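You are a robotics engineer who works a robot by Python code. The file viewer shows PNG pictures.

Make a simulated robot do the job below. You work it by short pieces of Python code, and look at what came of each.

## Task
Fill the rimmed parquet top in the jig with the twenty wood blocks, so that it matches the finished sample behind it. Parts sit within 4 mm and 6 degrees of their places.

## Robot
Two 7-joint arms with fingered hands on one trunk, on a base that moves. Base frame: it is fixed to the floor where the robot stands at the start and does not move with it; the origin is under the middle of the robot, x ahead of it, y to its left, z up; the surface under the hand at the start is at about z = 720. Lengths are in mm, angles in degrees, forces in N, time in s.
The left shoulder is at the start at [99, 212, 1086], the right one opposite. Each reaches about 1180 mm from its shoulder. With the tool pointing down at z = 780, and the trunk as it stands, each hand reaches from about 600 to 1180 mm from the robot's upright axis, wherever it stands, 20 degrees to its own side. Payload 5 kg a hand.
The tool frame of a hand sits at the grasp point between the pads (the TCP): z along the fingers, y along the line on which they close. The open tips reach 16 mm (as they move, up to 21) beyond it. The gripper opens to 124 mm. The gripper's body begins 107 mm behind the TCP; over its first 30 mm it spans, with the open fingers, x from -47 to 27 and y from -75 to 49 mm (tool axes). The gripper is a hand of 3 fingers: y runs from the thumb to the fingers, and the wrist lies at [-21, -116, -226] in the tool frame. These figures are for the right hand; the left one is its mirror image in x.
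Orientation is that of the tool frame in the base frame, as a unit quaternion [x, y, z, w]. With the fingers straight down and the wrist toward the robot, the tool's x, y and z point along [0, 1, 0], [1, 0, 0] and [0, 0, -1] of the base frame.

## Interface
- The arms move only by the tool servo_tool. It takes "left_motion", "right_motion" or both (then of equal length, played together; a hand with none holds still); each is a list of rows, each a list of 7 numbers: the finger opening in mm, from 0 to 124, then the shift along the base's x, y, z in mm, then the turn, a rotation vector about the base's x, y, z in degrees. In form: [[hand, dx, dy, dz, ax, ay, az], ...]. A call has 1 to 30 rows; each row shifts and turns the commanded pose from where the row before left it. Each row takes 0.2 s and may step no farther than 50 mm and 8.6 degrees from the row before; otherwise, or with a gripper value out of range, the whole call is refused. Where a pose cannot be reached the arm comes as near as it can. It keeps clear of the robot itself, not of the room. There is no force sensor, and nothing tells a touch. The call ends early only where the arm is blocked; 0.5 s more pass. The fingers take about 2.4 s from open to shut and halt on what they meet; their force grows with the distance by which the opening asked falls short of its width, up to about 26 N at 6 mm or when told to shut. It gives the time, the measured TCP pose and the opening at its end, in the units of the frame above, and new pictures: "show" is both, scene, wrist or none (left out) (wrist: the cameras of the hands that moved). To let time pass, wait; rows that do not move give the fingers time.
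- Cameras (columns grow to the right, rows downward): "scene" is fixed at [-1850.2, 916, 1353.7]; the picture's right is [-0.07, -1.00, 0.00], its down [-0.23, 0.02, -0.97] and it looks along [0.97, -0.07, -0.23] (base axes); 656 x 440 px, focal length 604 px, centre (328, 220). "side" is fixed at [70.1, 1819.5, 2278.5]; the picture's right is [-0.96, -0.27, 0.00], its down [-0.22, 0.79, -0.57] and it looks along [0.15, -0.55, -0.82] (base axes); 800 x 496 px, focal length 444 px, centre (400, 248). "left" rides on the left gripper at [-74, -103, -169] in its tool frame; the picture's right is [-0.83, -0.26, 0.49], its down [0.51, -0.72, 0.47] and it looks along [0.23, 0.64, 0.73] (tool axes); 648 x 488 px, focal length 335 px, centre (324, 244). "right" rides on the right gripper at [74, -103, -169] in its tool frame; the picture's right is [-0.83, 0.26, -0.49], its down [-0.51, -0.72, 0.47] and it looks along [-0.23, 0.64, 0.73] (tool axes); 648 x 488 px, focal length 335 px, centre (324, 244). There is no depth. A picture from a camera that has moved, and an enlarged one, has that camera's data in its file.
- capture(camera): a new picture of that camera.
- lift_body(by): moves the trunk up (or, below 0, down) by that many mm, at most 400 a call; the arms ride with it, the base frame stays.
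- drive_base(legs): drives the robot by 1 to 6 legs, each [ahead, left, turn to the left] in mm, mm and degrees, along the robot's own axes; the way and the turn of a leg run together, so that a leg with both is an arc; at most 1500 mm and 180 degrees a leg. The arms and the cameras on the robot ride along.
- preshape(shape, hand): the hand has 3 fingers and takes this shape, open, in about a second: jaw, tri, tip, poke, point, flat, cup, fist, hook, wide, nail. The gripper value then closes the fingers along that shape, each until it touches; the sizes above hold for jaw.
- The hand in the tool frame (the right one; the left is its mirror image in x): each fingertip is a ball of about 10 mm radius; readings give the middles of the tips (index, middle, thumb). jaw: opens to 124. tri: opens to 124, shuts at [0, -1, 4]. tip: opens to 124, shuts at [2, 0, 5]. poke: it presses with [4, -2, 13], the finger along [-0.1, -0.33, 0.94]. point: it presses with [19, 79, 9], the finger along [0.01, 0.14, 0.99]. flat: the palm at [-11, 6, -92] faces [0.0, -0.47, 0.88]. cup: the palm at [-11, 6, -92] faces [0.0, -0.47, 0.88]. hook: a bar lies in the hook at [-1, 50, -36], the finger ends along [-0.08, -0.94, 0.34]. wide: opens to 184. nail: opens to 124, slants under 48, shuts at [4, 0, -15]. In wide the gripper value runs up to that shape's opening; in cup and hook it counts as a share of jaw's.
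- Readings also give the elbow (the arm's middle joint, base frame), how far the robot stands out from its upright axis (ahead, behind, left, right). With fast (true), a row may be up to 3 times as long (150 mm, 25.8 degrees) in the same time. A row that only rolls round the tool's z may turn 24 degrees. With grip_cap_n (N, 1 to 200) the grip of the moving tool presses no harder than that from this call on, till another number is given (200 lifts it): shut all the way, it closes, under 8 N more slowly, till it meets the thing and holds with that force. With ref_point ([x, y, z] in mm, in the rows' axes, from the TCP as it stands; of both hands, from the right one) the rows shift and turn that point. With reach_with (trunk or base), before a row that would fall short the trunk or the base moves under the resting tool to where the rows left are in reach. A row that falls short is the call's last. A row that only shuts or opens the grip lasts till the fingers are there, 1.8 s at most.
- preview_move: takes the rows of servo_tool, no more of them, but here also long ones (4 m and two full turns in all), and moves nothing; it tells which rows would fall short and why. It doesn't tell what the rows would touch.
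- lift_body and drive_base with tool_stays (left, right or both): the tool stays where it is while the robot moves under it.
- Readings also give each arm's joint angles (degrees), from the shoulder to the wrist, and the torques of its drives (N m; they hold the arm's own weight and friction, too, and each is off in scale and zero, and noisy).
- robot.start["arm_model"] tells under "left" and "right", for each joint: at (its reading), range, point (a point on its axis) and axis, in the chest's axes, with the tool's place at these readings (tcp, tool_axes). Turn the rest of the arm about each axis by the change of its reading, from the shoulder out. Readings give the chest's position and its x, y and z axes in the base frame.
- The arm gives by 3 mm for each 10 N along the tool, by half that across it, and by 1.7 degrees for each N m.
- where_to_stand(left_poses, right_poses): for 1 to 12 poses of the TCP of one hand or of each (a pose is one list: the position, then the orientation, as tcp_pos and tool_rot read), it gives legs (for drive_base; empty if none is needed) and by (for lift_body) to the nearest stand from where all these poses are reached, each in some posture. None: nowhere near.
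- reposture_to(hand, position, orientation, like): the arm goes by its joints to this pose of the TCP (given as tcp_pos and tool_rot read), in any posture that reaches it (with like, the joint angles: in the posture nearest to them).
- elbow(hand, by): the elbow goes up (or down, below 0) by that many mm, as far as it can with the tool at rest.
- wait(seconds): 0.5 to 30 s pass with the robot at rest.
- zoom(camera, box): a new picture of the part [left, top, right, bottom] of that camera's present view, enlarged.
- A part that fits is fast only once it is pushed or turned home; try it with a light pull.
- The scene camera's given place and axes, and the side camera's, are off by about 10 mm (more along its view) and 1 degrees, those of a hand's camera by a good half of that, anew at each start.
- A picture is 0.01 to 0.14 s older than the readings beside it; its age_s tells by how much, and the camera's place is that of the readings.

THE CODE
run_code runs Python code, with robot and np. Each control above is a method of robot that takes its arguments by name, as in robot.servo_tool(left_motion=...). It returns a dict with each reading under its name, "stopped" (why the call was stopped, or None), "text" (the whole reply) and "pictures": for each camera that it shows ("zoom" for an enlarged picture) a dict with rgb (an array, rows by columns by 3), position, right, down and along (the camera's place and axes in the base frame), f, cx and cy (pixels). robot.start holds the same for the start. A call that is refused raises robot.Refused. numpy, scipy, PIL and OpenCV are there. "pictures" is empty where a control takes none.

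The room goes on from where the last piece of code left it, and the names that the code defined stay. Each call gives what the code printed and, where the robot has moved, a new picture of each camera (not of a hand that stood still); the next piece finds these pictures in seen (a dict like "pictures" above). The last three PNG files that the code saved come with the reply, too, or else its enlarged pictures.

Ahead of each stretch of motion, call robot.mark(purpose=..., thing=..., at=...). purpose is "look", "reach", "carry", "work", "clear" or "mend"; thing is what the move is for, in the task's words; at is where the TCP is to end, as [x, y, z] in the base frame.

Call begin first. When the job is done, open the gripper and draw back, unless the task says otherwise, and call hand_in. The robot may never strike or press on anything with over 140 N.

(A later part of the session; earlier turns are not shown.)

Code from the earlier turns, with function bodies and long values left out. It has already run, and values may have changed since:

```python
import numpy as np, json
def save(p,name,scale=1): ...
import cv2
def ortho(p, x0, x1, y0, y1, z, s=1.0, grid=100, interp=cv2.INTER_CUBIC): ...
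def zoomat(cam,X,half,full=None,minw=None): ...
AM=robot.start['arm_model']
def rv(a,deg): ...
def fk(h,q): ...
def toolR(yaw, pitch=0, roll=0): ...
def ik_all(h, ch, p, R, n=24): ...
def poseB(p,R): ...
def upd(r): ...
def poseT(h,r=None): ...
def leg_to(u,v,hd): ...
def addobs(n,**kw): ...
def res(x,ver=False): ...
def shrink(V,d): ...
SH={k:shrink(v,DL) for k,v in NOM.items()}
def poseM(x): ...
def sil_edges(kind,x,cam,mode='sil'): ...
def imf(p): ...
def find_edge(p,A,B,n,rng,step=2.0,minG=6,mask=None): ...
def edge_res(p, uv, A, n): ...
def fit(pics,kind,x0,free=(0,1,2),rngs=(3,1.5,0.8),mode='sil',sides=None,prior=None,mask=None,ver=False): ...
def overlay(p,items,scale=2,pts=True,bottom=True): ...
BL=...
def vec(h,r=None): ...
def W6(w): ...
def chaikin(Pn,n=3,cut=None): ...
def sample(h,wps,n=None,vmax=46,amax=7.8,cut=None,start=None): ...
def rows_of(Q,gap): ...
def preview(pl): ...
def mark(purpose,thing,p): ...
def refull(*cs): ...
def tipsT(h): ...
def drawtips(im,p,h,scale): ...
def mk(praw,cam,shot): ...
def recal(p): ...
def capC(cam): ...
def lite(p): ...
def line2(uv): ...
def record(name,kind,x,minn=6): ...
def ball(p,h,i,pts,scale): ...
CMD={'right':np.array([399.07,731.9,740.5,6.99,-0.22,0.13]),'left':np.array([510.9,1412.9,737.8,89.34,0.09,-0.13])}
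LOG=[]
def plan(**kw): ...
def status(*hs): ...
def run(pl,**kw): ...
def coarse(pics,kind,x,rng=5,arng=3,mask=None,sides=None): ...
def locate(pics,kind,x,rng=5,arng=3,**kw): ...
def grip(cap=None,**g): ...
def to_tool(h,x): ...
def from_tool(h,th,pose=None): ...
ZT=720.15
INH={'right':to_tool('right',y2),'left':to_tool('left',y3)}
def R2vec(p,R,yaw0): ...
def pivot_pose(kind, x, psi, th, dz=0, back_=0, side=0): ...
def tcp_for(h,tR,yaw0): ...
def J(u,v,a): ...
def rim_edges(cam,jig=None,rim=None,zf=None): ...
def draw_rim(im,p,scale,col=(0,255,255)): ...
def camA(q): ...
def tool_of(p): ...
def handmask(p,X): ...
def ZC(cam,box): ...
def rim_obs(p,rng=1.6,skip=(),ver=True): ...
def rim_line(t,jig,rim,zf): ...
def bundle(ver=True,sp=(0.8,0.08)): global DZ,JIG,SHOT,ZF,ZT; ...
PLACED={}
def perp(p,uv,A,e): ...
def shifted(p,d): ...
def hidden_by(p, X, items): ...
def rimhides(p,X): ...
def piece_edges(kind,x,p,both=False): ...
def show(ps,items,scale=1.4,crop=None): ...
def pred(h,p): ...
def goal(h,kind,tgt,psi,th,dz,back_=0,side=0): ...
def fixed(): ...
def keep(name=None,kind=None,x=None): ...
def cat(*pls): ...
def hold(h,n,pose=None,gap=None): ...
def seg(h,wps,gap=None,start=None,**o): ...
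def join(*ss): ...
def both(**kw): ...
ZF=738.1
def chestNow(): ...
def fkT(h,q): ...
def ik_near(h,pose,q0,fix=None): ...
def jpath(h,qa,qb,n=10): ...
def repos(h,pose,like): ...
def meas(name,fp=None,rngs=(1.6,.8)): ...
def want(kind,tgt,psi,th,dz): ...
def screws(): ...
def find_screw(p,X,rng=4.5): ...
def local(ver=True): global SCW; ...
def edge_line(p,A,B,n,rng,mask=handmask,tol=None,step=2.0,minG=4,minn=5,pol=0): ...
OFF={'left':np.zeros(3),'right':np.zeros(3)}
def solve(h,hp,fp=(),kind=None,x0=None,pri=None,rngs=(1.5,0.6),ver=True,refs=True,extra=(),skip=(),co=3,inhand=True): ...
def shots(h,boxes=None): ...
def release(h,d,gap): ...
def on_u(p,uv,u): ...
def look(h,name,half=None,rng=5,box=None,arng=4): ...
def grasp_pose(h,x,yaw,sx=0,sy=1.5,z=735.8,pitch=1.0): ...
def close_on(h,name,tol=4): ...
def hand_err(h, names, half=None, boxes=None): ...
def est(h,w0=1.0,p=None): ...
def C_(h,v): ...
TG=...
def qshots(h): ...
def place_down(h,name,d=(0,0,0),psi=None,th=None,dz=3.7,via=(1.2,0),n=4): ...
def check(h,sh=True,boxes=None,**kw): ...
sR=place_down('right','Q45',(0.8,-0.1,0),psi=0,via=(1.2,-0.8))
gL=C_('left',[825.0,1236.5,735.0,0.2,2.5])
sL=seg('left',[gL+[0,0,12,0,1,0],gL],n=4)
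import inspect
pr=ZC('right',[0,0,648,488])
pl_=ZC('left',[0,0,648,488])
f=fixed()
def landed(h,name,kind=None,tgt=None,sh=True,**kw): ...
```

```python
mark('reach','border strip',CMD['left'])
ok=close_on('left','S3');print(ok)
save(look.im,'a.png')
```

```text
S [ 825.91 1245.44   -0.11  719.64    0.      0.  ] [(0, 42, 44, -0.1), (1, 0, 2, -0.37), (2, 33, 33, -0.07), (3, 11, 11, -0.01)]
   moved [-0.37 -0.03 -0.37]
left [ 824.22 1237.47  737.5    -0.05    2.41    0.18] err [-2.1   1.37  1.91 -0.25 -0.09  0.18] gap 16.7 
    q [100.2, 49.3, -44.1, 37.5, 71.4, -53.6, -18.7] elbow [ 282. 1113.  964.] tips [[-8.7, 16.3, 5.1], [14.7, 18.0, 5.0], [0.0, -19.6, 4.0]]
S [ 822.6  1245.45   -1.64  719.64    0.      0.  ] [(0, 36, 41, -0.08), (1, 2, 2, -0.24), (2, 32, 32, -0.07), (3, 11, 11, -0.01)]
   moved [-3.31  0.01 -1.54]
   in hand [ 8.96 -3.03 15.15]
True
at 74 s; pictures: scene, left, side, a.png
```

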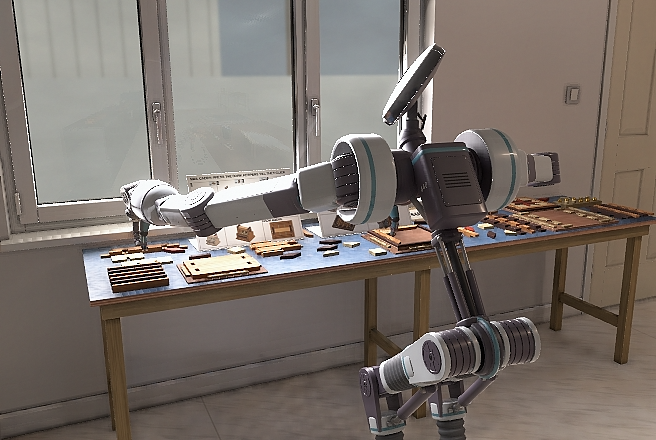

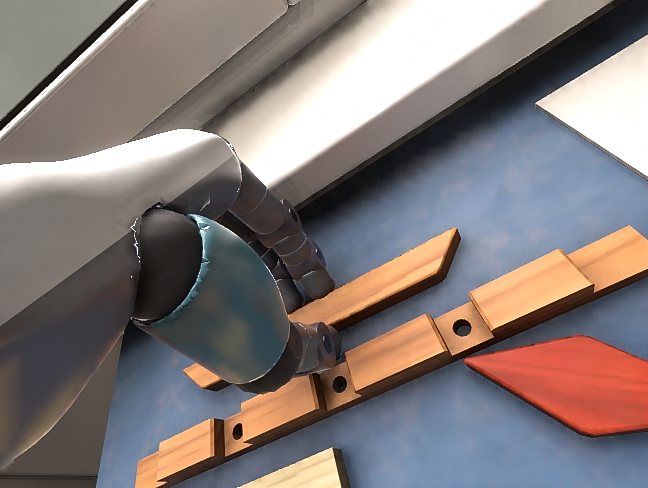

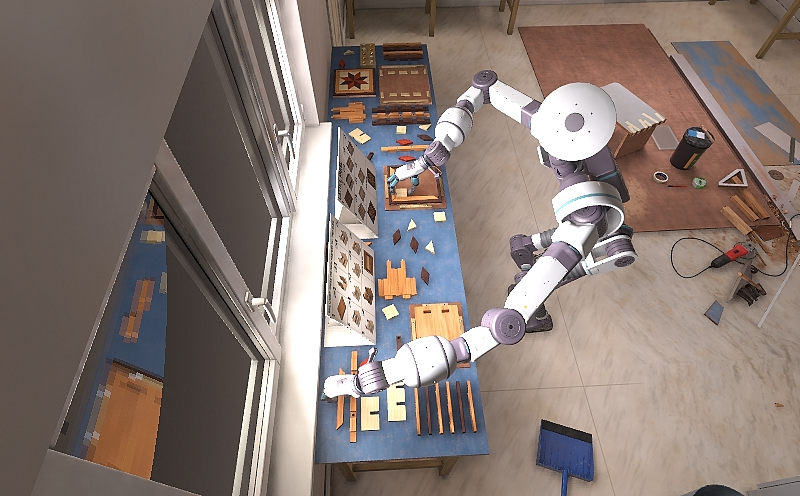

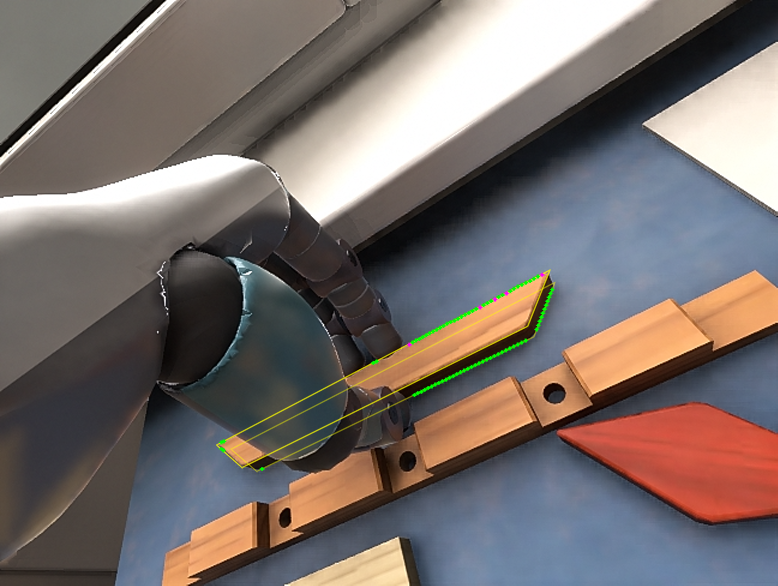

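```python
ch=chestNow();print(ch[0])
def yr(h,p,chh=None,yaws=range(-210,211,15),pitch=0):
    out=[]
    for y in yaws:
        s=ik_all(h,chh or ch,p,toolR(y,pitch))
        if s: out.append(f'{y}:{s[0][0]:.0f}')
    return ' '.join(out)
import time;t=time.time()
print('R T3',yr('right',[415,-135,736],yaws=range(-105,136,20)))
print('R jig',yr('right',[520,250,760],yaws=range(-105,196,20)))
print('L jig',yr('left',[500,270,760],yaws=range(-200,101,20)))
print(time.time()-t)
print(np.array(AM['left']['range']).tolist(),np.array(AM['right']['range']).tolist())
```

```text
[ -80.98  577.12 1097.7 ]
R T3 -105:17 -85:25 -65:36 -45:36 -25:39 -5:44 15:51 35:47 55:42 75:28 95:18 115:12 135:9
R jig -105:10 -85:11 -65:15 -45:21 -25:21 -5:22 15:25 35:30 55:36 75:43 95:35 115:27 135:21 155:15 175:11 195:8
L jig -200:7 -180:12 -160:18 -140:24 -120:28 -100:31 -80:32 -60:33 -40:32 -20:29 0:23 20:18
16.079156398773193
[[-66.0, 170.0], [-23.0, 147.0], [-147.0, 147.0], [2.0, 144.0], [-164.0, 164.0], [-115.0, 115.0], [-172.0, 172.0]] [[-66.0, 170.0], [-23.0, 147.0], [-147.0, 147.0], [2.0, 144.0], [-164.0, 164.0], [-115.0, 115.0], [-172.0, 172.0]]
at 74 s; pictures: none, as the robot has not moved
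```

```python
c=CMD['right'];g=grasp_pose('right',BL['Q4'][1],-5.1,sx=0,sy=1.0);hv=g+W6([0,0,30])
sr=seg('right',[c+W6([-3,0,45,0,-3]),[545,150,815,-2,4],[540,-110,805,-5,1],hv],gap=59)
cl=CMD['left']
sl=seg('left',[cl+W6([-1,0,22]),cl+W6([-8,0,42])],n=6)
pl=both(right=sr,left=sl);preview(pl)
mark('reach','square block',hv)
run(pl)
x=look('right','Q4');im1=look.im
p=ZC('left',[0,0,648,488]);xs=pred('left',p);print(xs.round(1))
save(np.hstack([cv2.resize(im1,(778,586)),cv2.resize(overlay(p,[('S',xs,(255,255,0))],1.2),(778,586))]),'a.png')
```

```text
13 rows: every row is in reach
left fingertips at the last pose, as now bent (base frame): [[394.0, 1431.0, 774.0], [387.0, 1454.0, 774.0], [356.0, 1428.0, 773.0]]
right fingertips at the last pose, as now bent (base frame): [[588.0, 70.0, 761.0], [594.0, 47.0, 761.0], [514.0, 44.0, 761.0]]
right [ 540.04 -125.73  766.3    -4.96    1.02    0.37] err [-0.12  0.66  0.5   0.14  0.02  0.37] gap 58.0 
    q [117.8, 82.7, -92.2, 87.5, 84.3, -41.7, 8.7] elbow [ -18. -110. 1072.] tips [[7.8, 38.8, 5.0], [-16.0, 38.2, 5.6], [-0.2, -41.1, 4.0]]
left [ 817.38 1236.32  777.9     0.04    2.51    0.24] err [-0.94  0.22  0.31 -0.16  0.01  0.24] gap 16.5 
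    q [101.5, 52.5, -46.0, 43.2, 71.7, -56.2, -14.8] elbow [ 267. 1132.  978.] tips [[-8.7, 16.3, 5.1], [16.0, 17.6, 5.0], [0.0, -19.6, 4.0]]
Q [ 539.03 -124.84   -5.06  719.64    0.      0.  ] [(0, 20, 20, -0.02), (1, 20, 20, -0.03), (2, 11, 11, -0.02), (3, 9, 11, -0.25)]
   moved [0.97 2.05 0.06]
[ 813.8 1245.3   -1.9  762.2    0.3    0. ]
at 77 s; pictures: scene, right, left, side, a.png
```

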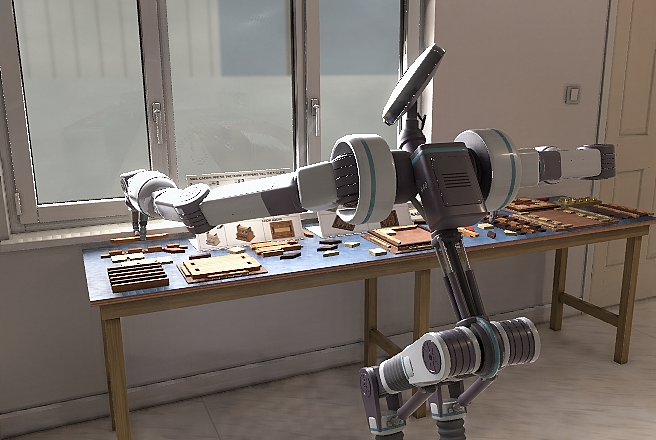

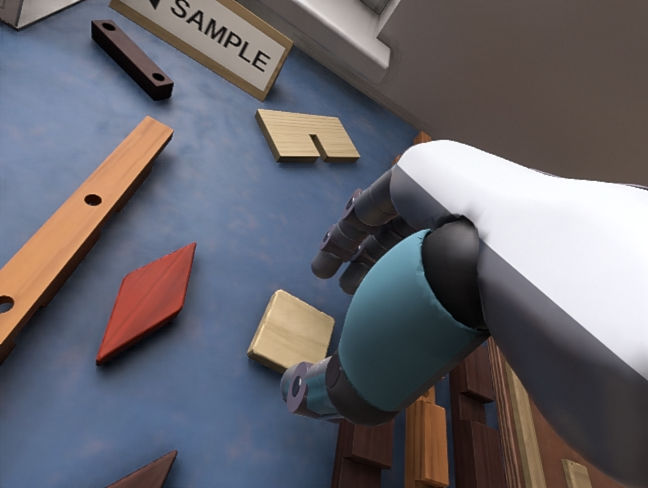

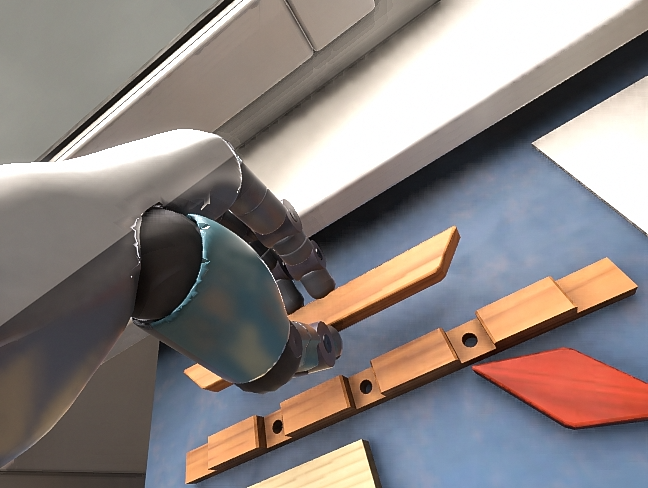

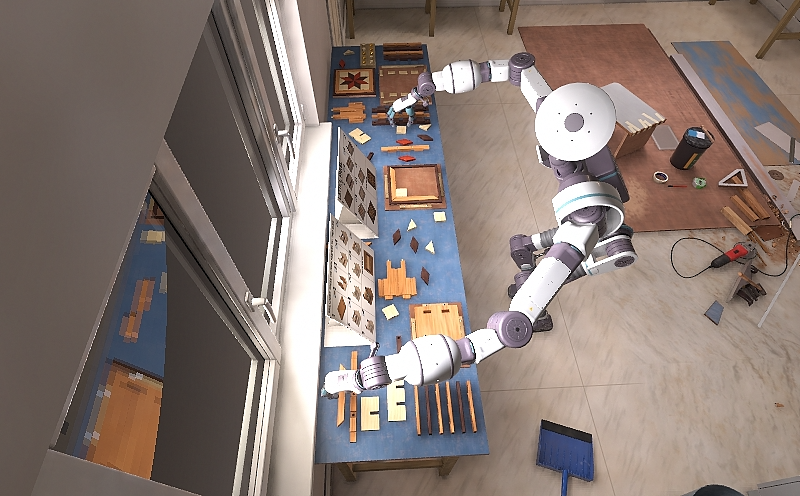

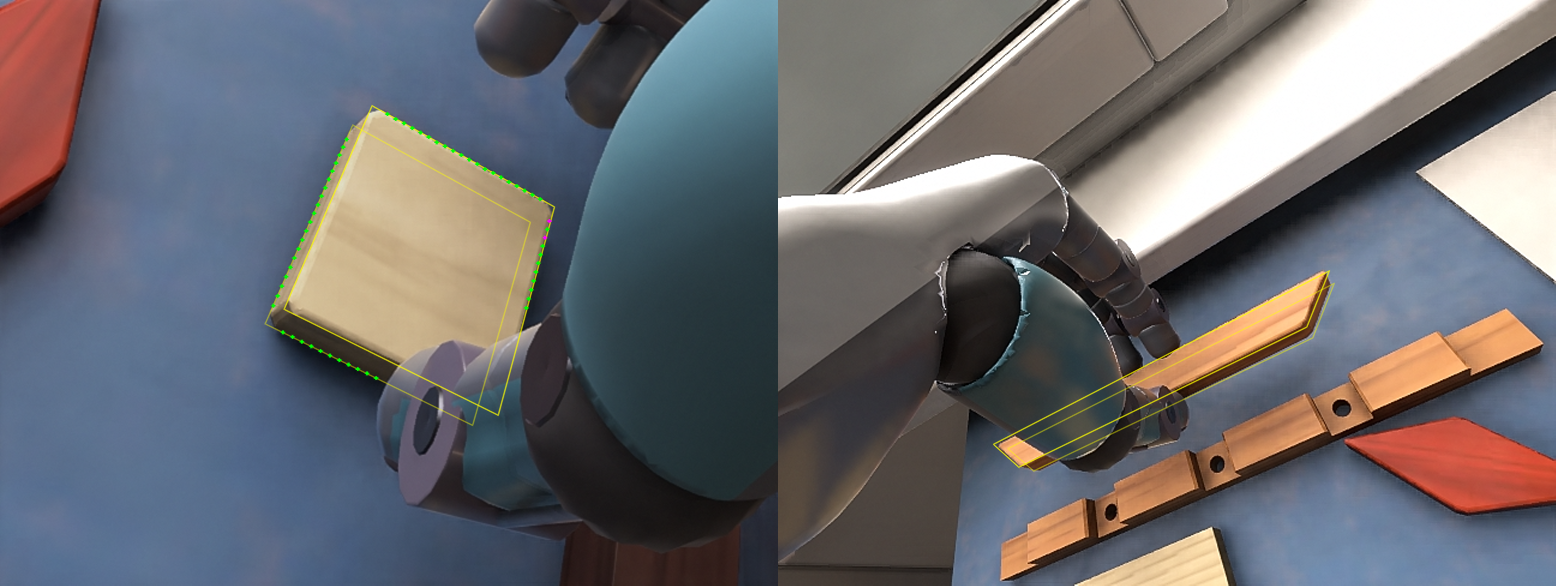

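```python
g=grasp_pose('right',BL['Q4'][1],-5.1,sx=0,sy=1.0)
k,t=TG['right strip']
hv=C_('left',tcp_for('left',pivot_pose('S',t,-90,6,30,4),-90));print(hv.round(1))
sl=seg('left',[[640,1230,815,-5,2],[520,1120,835,-20,2],[480,700,835,-55,4],[490,260,815,-88,7],hv],vmax=48,cut=None)
sr=seg('right',[g],n=4)
pl=both(left=sl,right=sr);print(len(sl[1]));preview(pl)
Q=sl[0];print(Q[::3].round(0))
```

```text
[495.4 179.3 784.7 -88.1   8.5  -0.2]
29
29 rows: every row is in reach
left fingertips at the last pose, as now bent (base frame): [[408.0, 310.0, 783.0], [432.0, 318.0, 783.0], [403.0, 348.0, 778.0]]
right fingertips at the last pose, as now bent (base frame): [[589.0, 73.0, 731.0], [594.0, 49.0, 731.0], [513.0, 46.0, 731.0]]
[[ 818. 1236.  778.    0.    2.    0.]
 [ 724. 1229.  797.   -3.    2.    0.]
 [ 593. 1185.  823.  -11.    2.    0.]
 [ 525. 1065.  833.  -24.    2.    0.]
 [ 501.  925.  835.  -36.    3.    0.]
 [ 490.  784.  834.  -48.    4.    0.]
 [ 485.  643.  831.  -59.    4.    0.]
 [ 485.  501.  826.  -70.    5.    0.]
 [ 488.  359.  817.  -80.    6.   -0.]
 [ 493.  219.  797.  -87.    8.   -0.]]
at 77 s; pictures: scene, side
```

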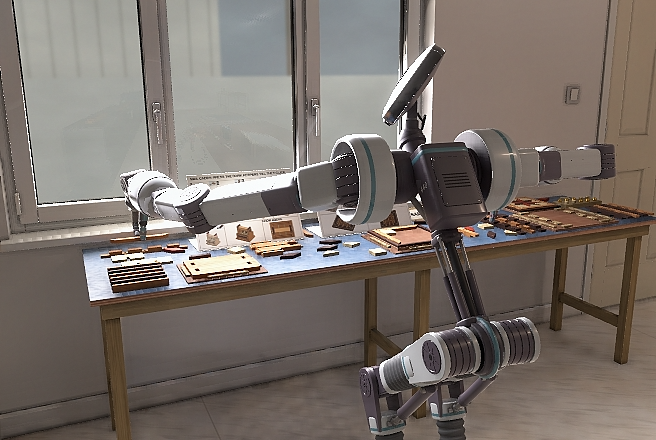

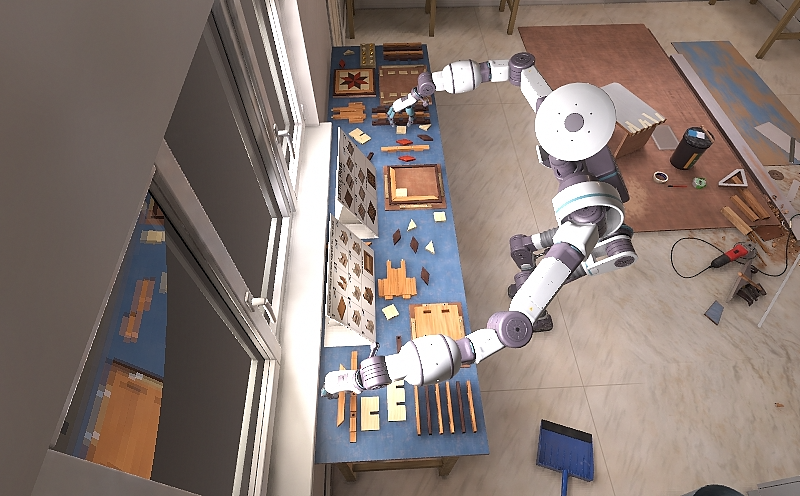

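```python
def late(**kw):
    n=max(len(s[1]) for s in kw.values())
    return {h:(s if len(s[1])==n else join(hold(h,n-len(s[1])),s)) for h,s in kw.items()}
pl=late(left=sl,right=sr)
mark('carry','border strip',hv)
run(pl)
hp=shots('left');fp=fixed();x=solve('left',hp,fp,'S',pred('left',hp[0]),pri=[3,3,3,1.5,2,2],rngs=(2.5,1.2,.6))
OFF['left']=solve.tool[0]-CMD['left'][:3]
save(np.vstack([show([hp[1],hp[0]],[('S',x,(255,255,0))],1.1),show(fp,[('S',x,(255,255,0))],1.1)]),'a.png')
```

```text
left [494.52 177.34 785.2  -88.15   8.46  -0.26] err [-0.89 -1.92  0.5  -0.09 -0.03 -0.06] gap 0.0 
    q [98.7, 0.8, -66.3, 83.5, 68.6, -62.9, -13.2] elbow [378. 734. 877.] tips [[-9.2, 6.8, 5.4], [16.4, 6.0, 4.0], [1.0, -6.1, 2.6]]
right [ 541.06 -125.54  736.3    -4.96    1.02    0.37] err [-0.08 -1.21  0.5   0.14  0.02  0.37] gap 58.4 
    q [115.2, 81.8, -92.8, 86.4, 83.9, -38.5, 9.1] elbow [  -9. -109. 1064.] tips [[7.8, 38.8, 5.0], [-16.0, 38.2, 5.6], [-0.2, -41.1, 4.0]]
piece [503.44 177.35 -90.05 768.89  -0.22  -5.83] sd [3.01 1.09 1.18 1.51 1.84 2.  ]
   2.ib 2.ot 3.ib 3.ot 0.ot2 back strip.0 back strip.2:-0.1/0.6 2.ib 2.ot 3.ib 3.ot left.2 left.2 screw:0.2
   tcp-cmd [-0.88 -1.92 -0.53 -0.2  -0.25 -0.18]
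at 83 s; pictures: scene, right, left, side, a.png
```

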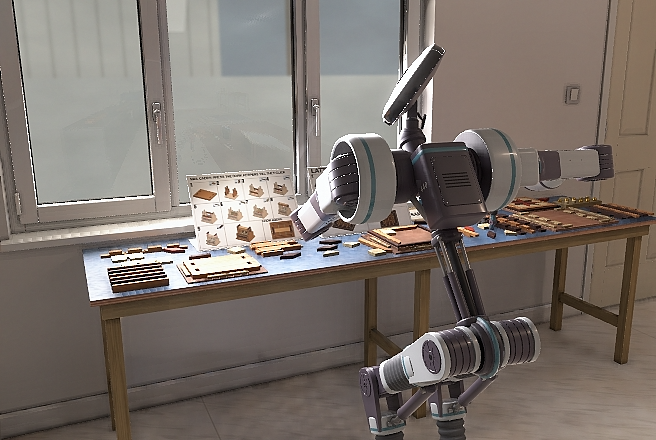

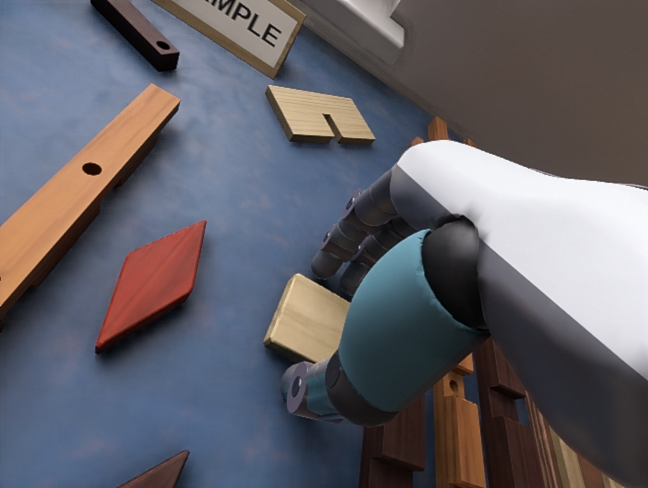

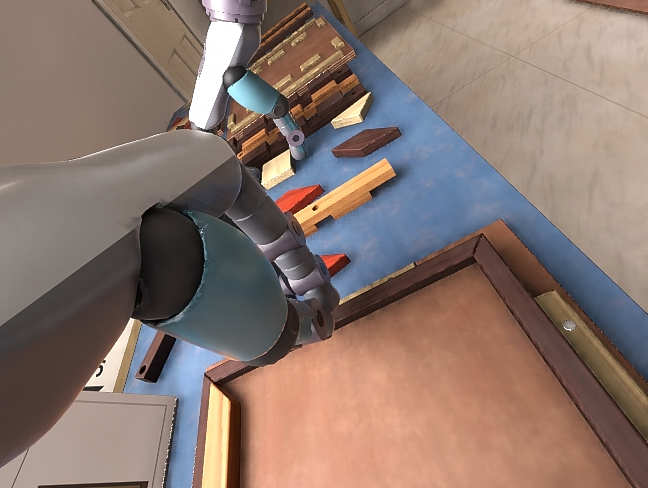

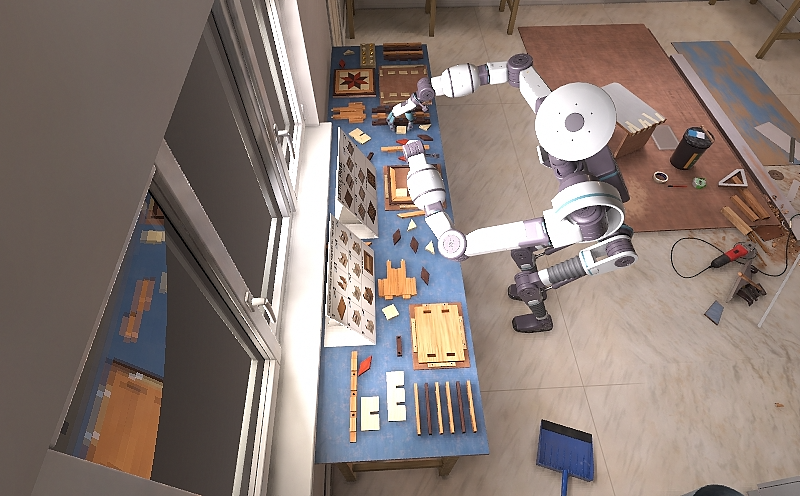

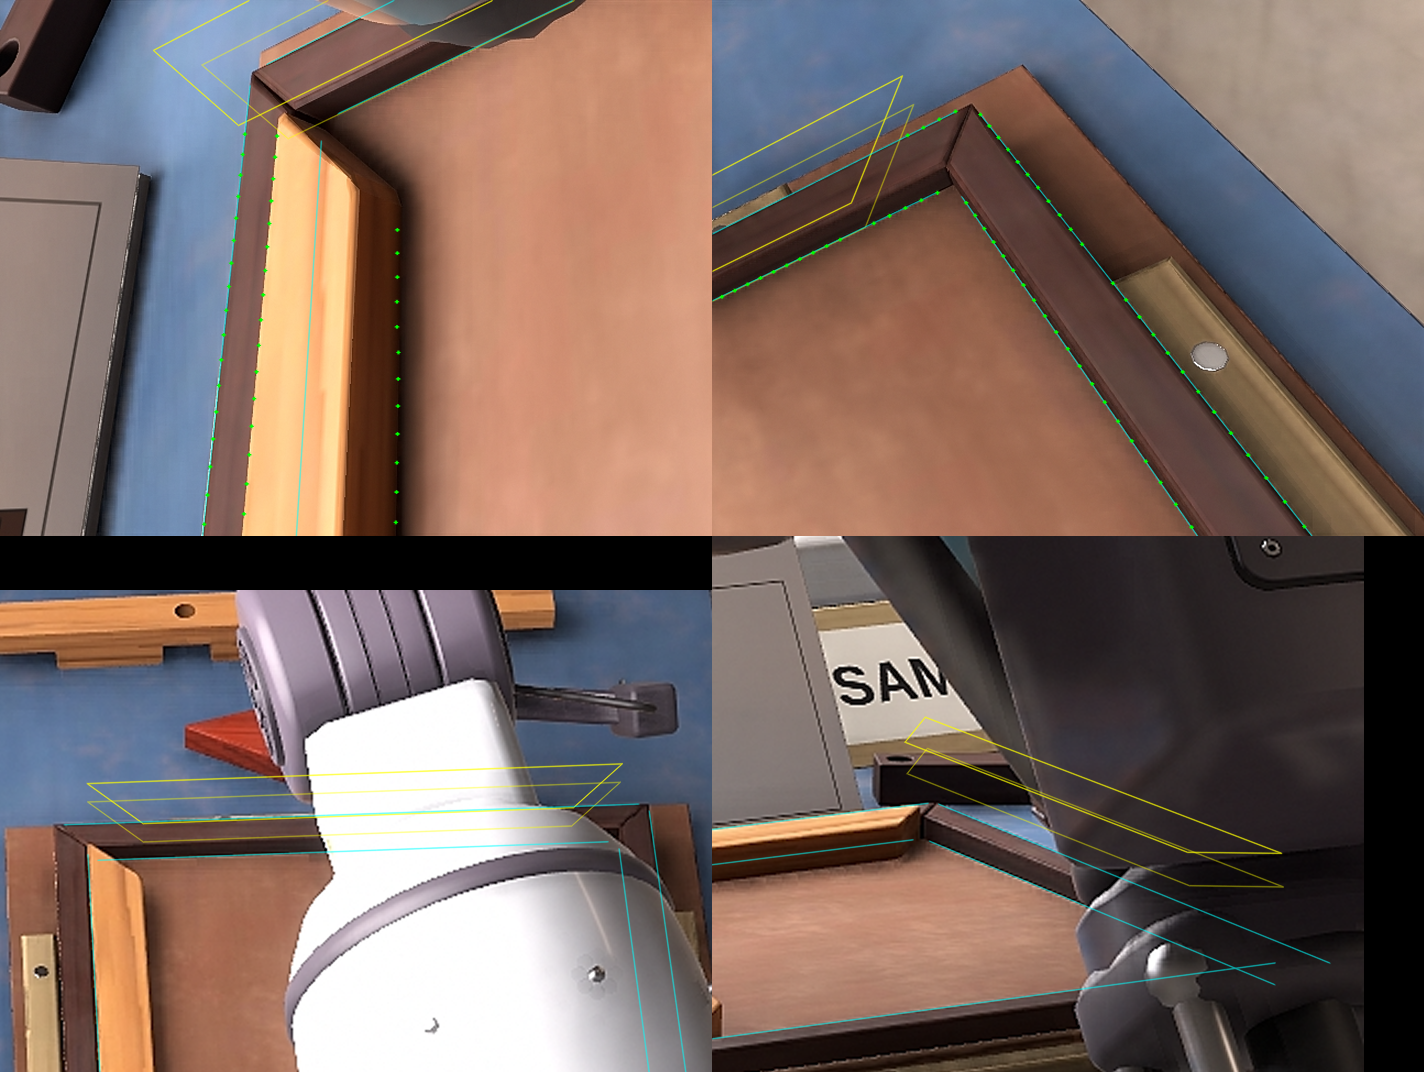

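```python
p=ZC('side',[360,180,494,263]);save(p,'a.png',1.6)
p2=ZC('scene',[300,205,430,292]);save(p2,'b.png',1.8)
o=ortho(p,330,720,330,800,ZT+12,2.5,50);save(o,'c.png')
```

```text
at 83 s; pictures: a.png, b.png, c.png
```

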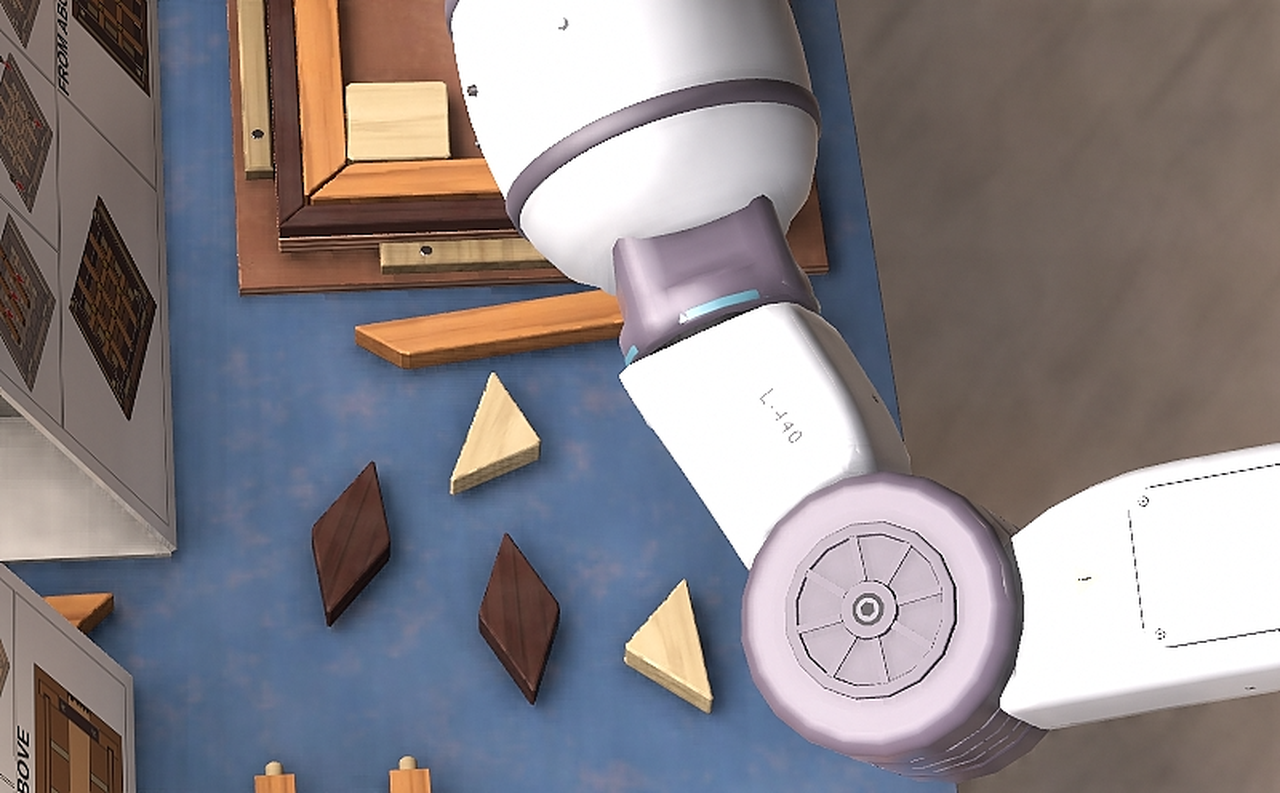

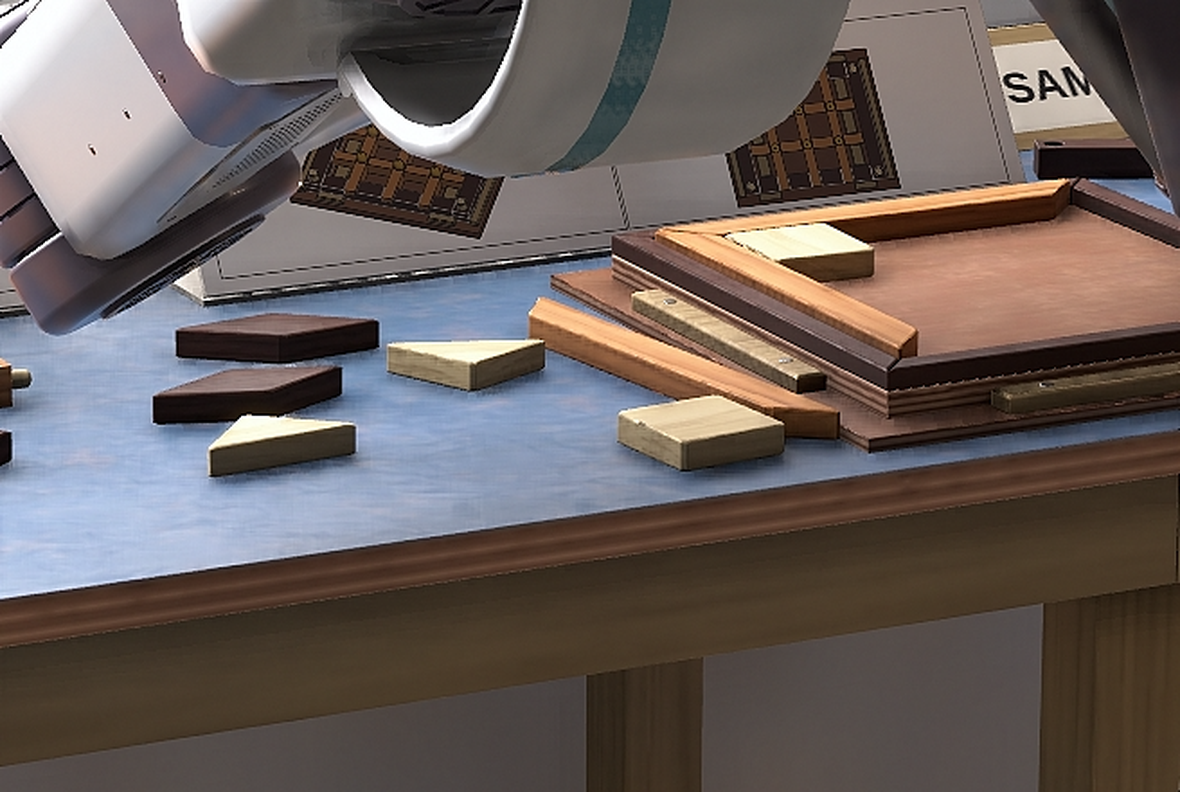

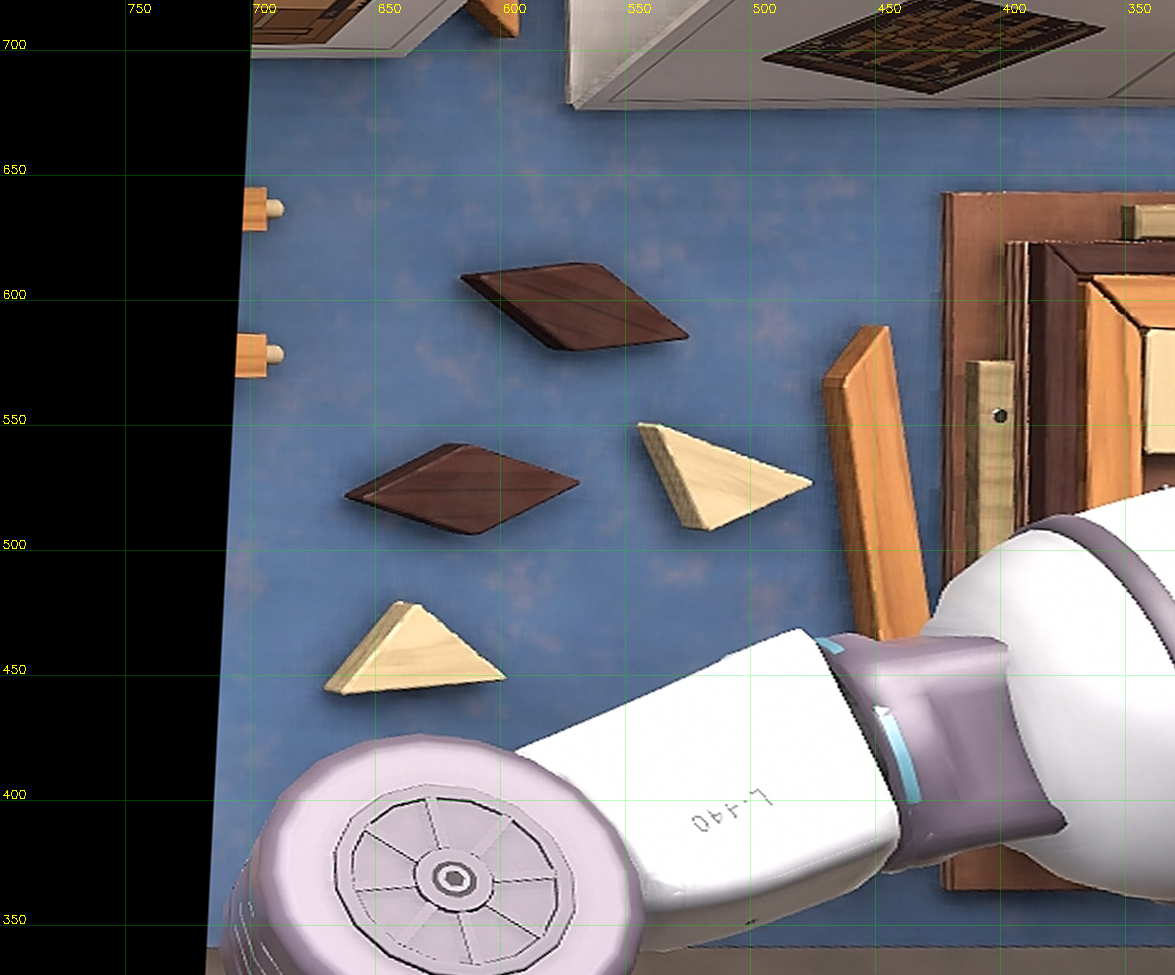

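```python
INH['left']=None
c=CMD['left'];g=grasp_pose('left',BL['T1'][1],-20.3,sx=0,sy=1.5,z=735.5,pitch=0.3);hv=g+W6([0,0,28])
sl=seg('left',[[500,300,805,-65,5],[520,490,795,-25,1],hv],gap=44)
pl={'left':sl};preview(pl)
mark('reach','triangle block',hv)
run(pl)
est('left')
x=look('left','T1');save(look.im,'a.png')
p=ZC('side',[360,180,494,263]);p2=ZC('scene',[300,205,430,292]);ph=ZC('left',[0,0,648,488])
xs=locate([p,p2,ph],'S',[485,443,-82,ZT],rng=8,arng=4,mask=handmask,ver=True);BL['S3']=('S',xs)
save(np.hstack([overlay(p,[('S',xs,(255,255,0))],1),cv2.resize(overlay(ph,[('S',xs,(255,255,0))],1),(659,496))]),'b.png')
```

```text
11 rows: every row is in reach
left fingertips at the last pose, as now bent (base frame): [[337.0, 646.0, 759.0], [337.0, 671.0, 760.0], [325.0, 657.0, 761.0]]
left [524.99 516.37 765.9  -20.47   0.32   0.  ] err [-0.1   3.23  2.4  -0.17  0.02  0.  ] gap 42.1 
    q [89.0, 30.7, -60.5, 119.4, 33.8, -90.0, 53.1] elbow [317. 979. 842.] tips [[-7.7, 30.9, 5.5], [15.2, 31.1, 5.3], [1.0, -34.2, 3.6]]
T [521.64 511.66 -20.23 719.64   0.     0.  ] [(0, 25, 25, -0.02), (1, 15, 15, -0.0), (2, 19, 19, 0.0)]
   moved [-1.16 -0.08  0.08]
S [482.62 441.33 -81.77 719.64   0.     0.  ] [(0, 17, 34, -0.13), (1, 3, 3, -0.01), (2, 12, 23, 0.05), (0, 5, 12, -0.17), (1, 7, 11, 0.04), (2, 6, 9, -0.06), (3, 2, 2, 0.23), (0, 60, 91, -0.17), (1, 9, 11, -0.02), (2, 75, 81, -0.06), (3, 0, 2, -0.4)]
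at 86 s; pictures: scene, left, side, a.png, b.png
```

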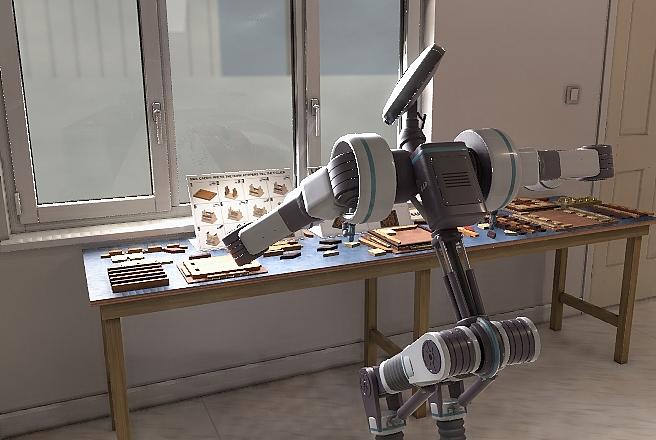

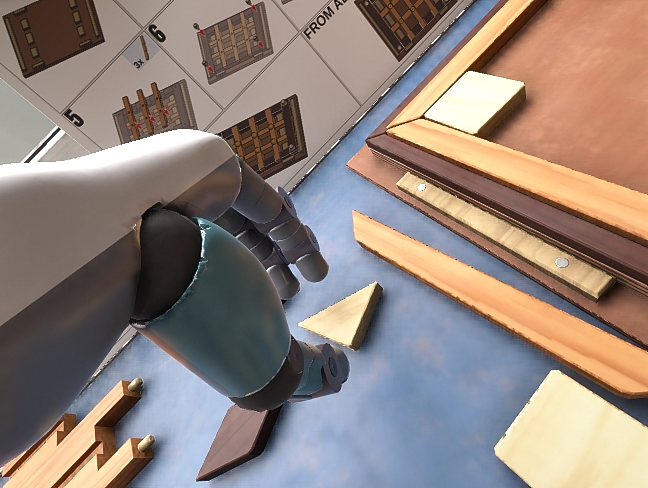

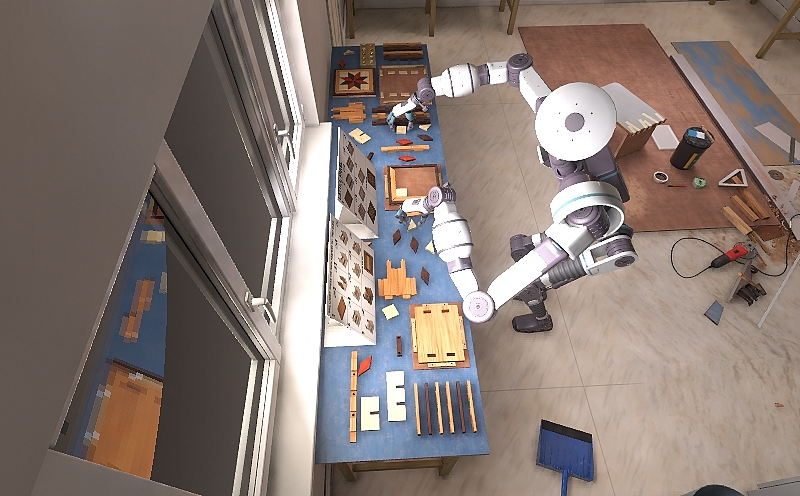

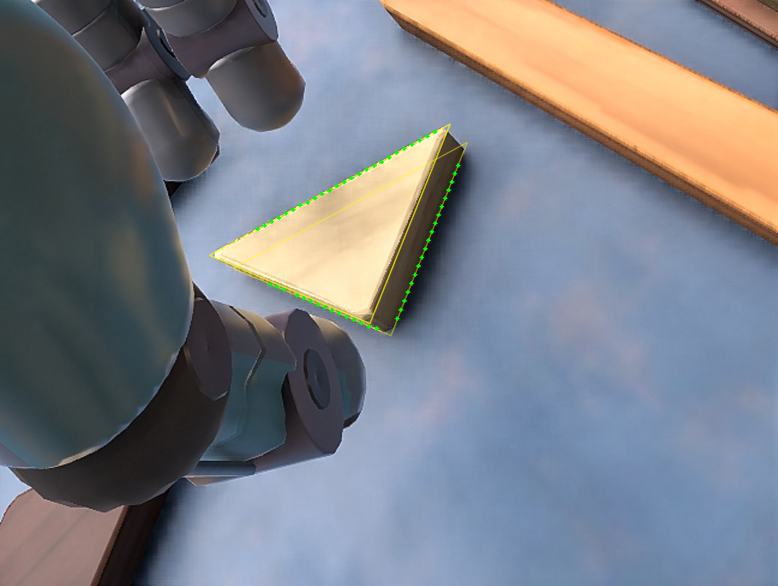

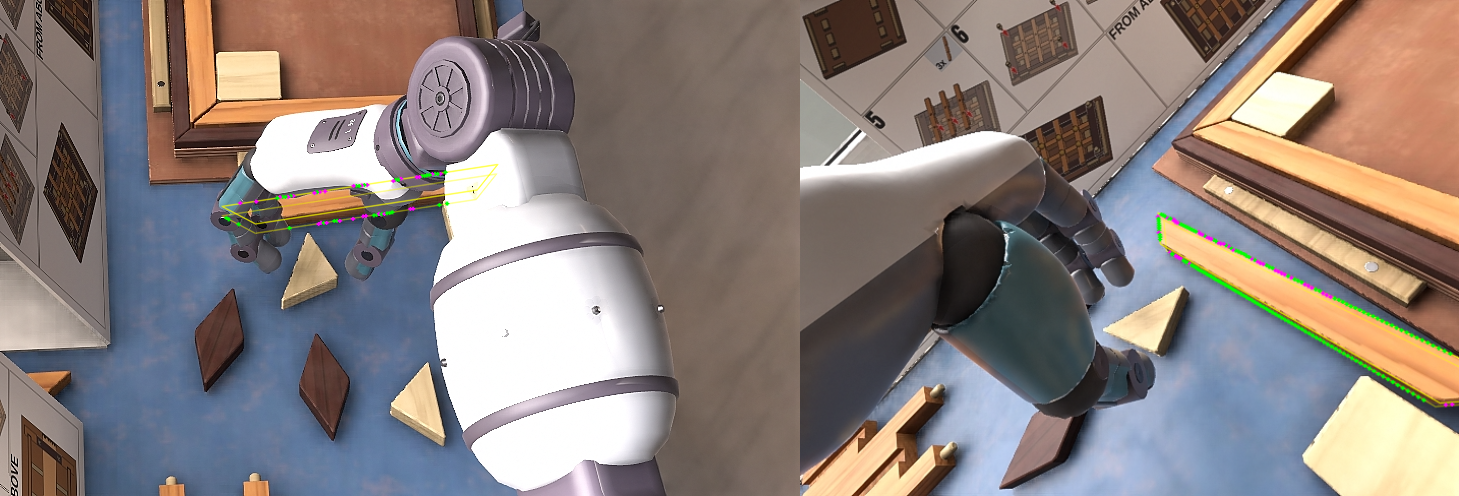

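```python
hp=[ZC('left',[330,30,648,270]),ZC('left',[400,150,648,340]),ZC('left',[330,180,480,293])]
solve('left',hp);print(OFF)
tv=solve.tool[0]-CMD['left'][:3]
save(np.hstack([hp[2]['rgb'],hp[1]['rgb']]),'a.png')
ch=chestNow()
for s in ik_all('left',ch,CMD['left'][:3],toolR(*CMD['left'][3:])): print(round(s[0]),s[1].round(),s[2].round())
print([(l[1],(l[3]-l[2])[:3].round(1)) for l in LOG if l[0]=='left'][-14:])
```

```text
0.ot2 left strip.2:-0.3/-0.2 left strip.3 back strip.0 Q45.0 Q45.2 Q45.3:0.2/-0.1 left strip.2:-0.3/-0.2 screw:0.3 screw:0.2 screw:0.1
   tcp-cmd [ 0.09  1.56  0.17 -0.15  0.09 -0.03]
{'left': array([-0.81,  1.45,  0.85]), 'right': array([-1.11, -0.59, -1.51])}
25 [ 98.  34. -71. 119.  38. -85.  60.] [336. 999. 898.]
25 [ 99.  34. -72. 119.  38. -84.  61.] [ 339. 1001.  905.]
24 [ 87.  29. -58. 119.  32. -91.  51.] [309. 970. 827.]
22 [ 84.  27. -54. 119.  31. -93.  48.] [299. 958. 806.]
20 [ 81.  25. -51. 119.  29. -95.  45.] [289. 945. 786.]
0 [-47. 147.  69. 119.  48. -63.  84.] [ 380.  993. 1124.]
[(19.0, array([-0.6, -2.2, -0.8])), (21.7, array([ 0.6,  0.1, -0.1])), (33.6, array([-0.5, -1.5, -0.7])), (43.1, array([ 0.1,  0.5, -0.4])), (44.1, array([ 0.2, -0.8, -0.7])), (45.8, array([-0.2, -0.9, -0.4])), (47.1, array([-0.7, -0.7, -0.1])), (53.6, array([-3. ,  1.3, -1.9])), (63.3, array([-0.2,  1. ,  1.1])), (70.0, array([-0.6,  0.4,  0.8])), (71.2, array([-1.5,  0.1,  1.6])), (77.1, array([-0.9,  0.2,  0.3])), (83.3, array([-0.9, -1.9,  0.5])), (86.0, array([-0.1,  3.2,  2.4]))]
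at 86 s; pictures: a.png
```

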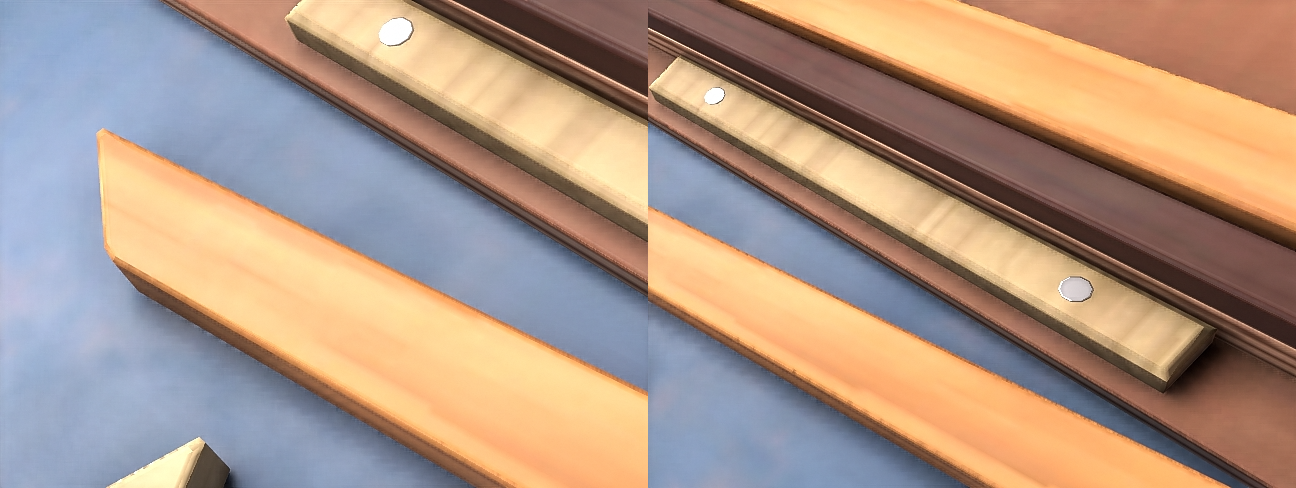

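```python
mark('reach','triangle block',CMD['left']-W6([0,0,28]))
r=upd(robot.elbow(hand='left',by=130));status('left')
hp=[ZC('left',[330,30,648,270]),ZC('left',[400,150,648,340])]
solve('left',hp);OFF['left']=solve.tool[0]-CMD['left'][:3]
def look2(h,name,d=None,half=None,rng=4,arng=4):
    # block measured in a picture whose place is fixed by the tray
    k,x0=BL[name];refull(h);p=zoomat(h,[x0[0],x0[1],ZT+8],half or (115 if k=='S' else 48))
    q=shifted(p,np.r_[camA(p['raw']).T@(CMD[h][:3]+OFF[h]-tool_of(p)[0]),0,0,0])
    x=locate(q,k,[*x0[:3],ZT],rng=rng,arng=arng,mask=handmask,ver=True);print('   moved',(x-x0)[:3].round(2));BL[name]=(k,x)
    look.im=overlay(q,[(k,x,(255,255,0))],1.2);return x
x=look2('left','T1')
```

```text
left [526.44 514.72 765.   -20.47   0.32   0.17] err [ 1.34  1.58  1.5  -0.17  0.02  0.17] gap 42.1 
    q [108.3, 35.9, -82.5, 119.3, 41.6, -79.0, 67.4] elbow [ 357. 1013.  967.] tips [[-7.7, 30.9, 5.5], [15.2, 31.1, 5.3], [1.0, -34.2, 3.6]]
   0.ot2 left strip.2:-0.3/-0.2 left strip.3 back strip.0 Q45.0 Q45.2 Q45.3 left strip.2:-0.3/-0.2 screw:0.2 screw:0.2 screw:0.1
   tcp-cmd [ 1.09  0.85  0.06 -0.21  0.14  0.13]
T [522.46 511.15 -20.21 719.64   0.     0.  ] [(0, 24, 25, -0.07), (1, 10, 12, -0.04), (2, 19, 19, -0.01)]
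   moved [ 0.82 -0.51  0.01]
at 87 s; pictures: scene, side, 356_zoom.png, 357_zoom.png, 359_zoom.png
```

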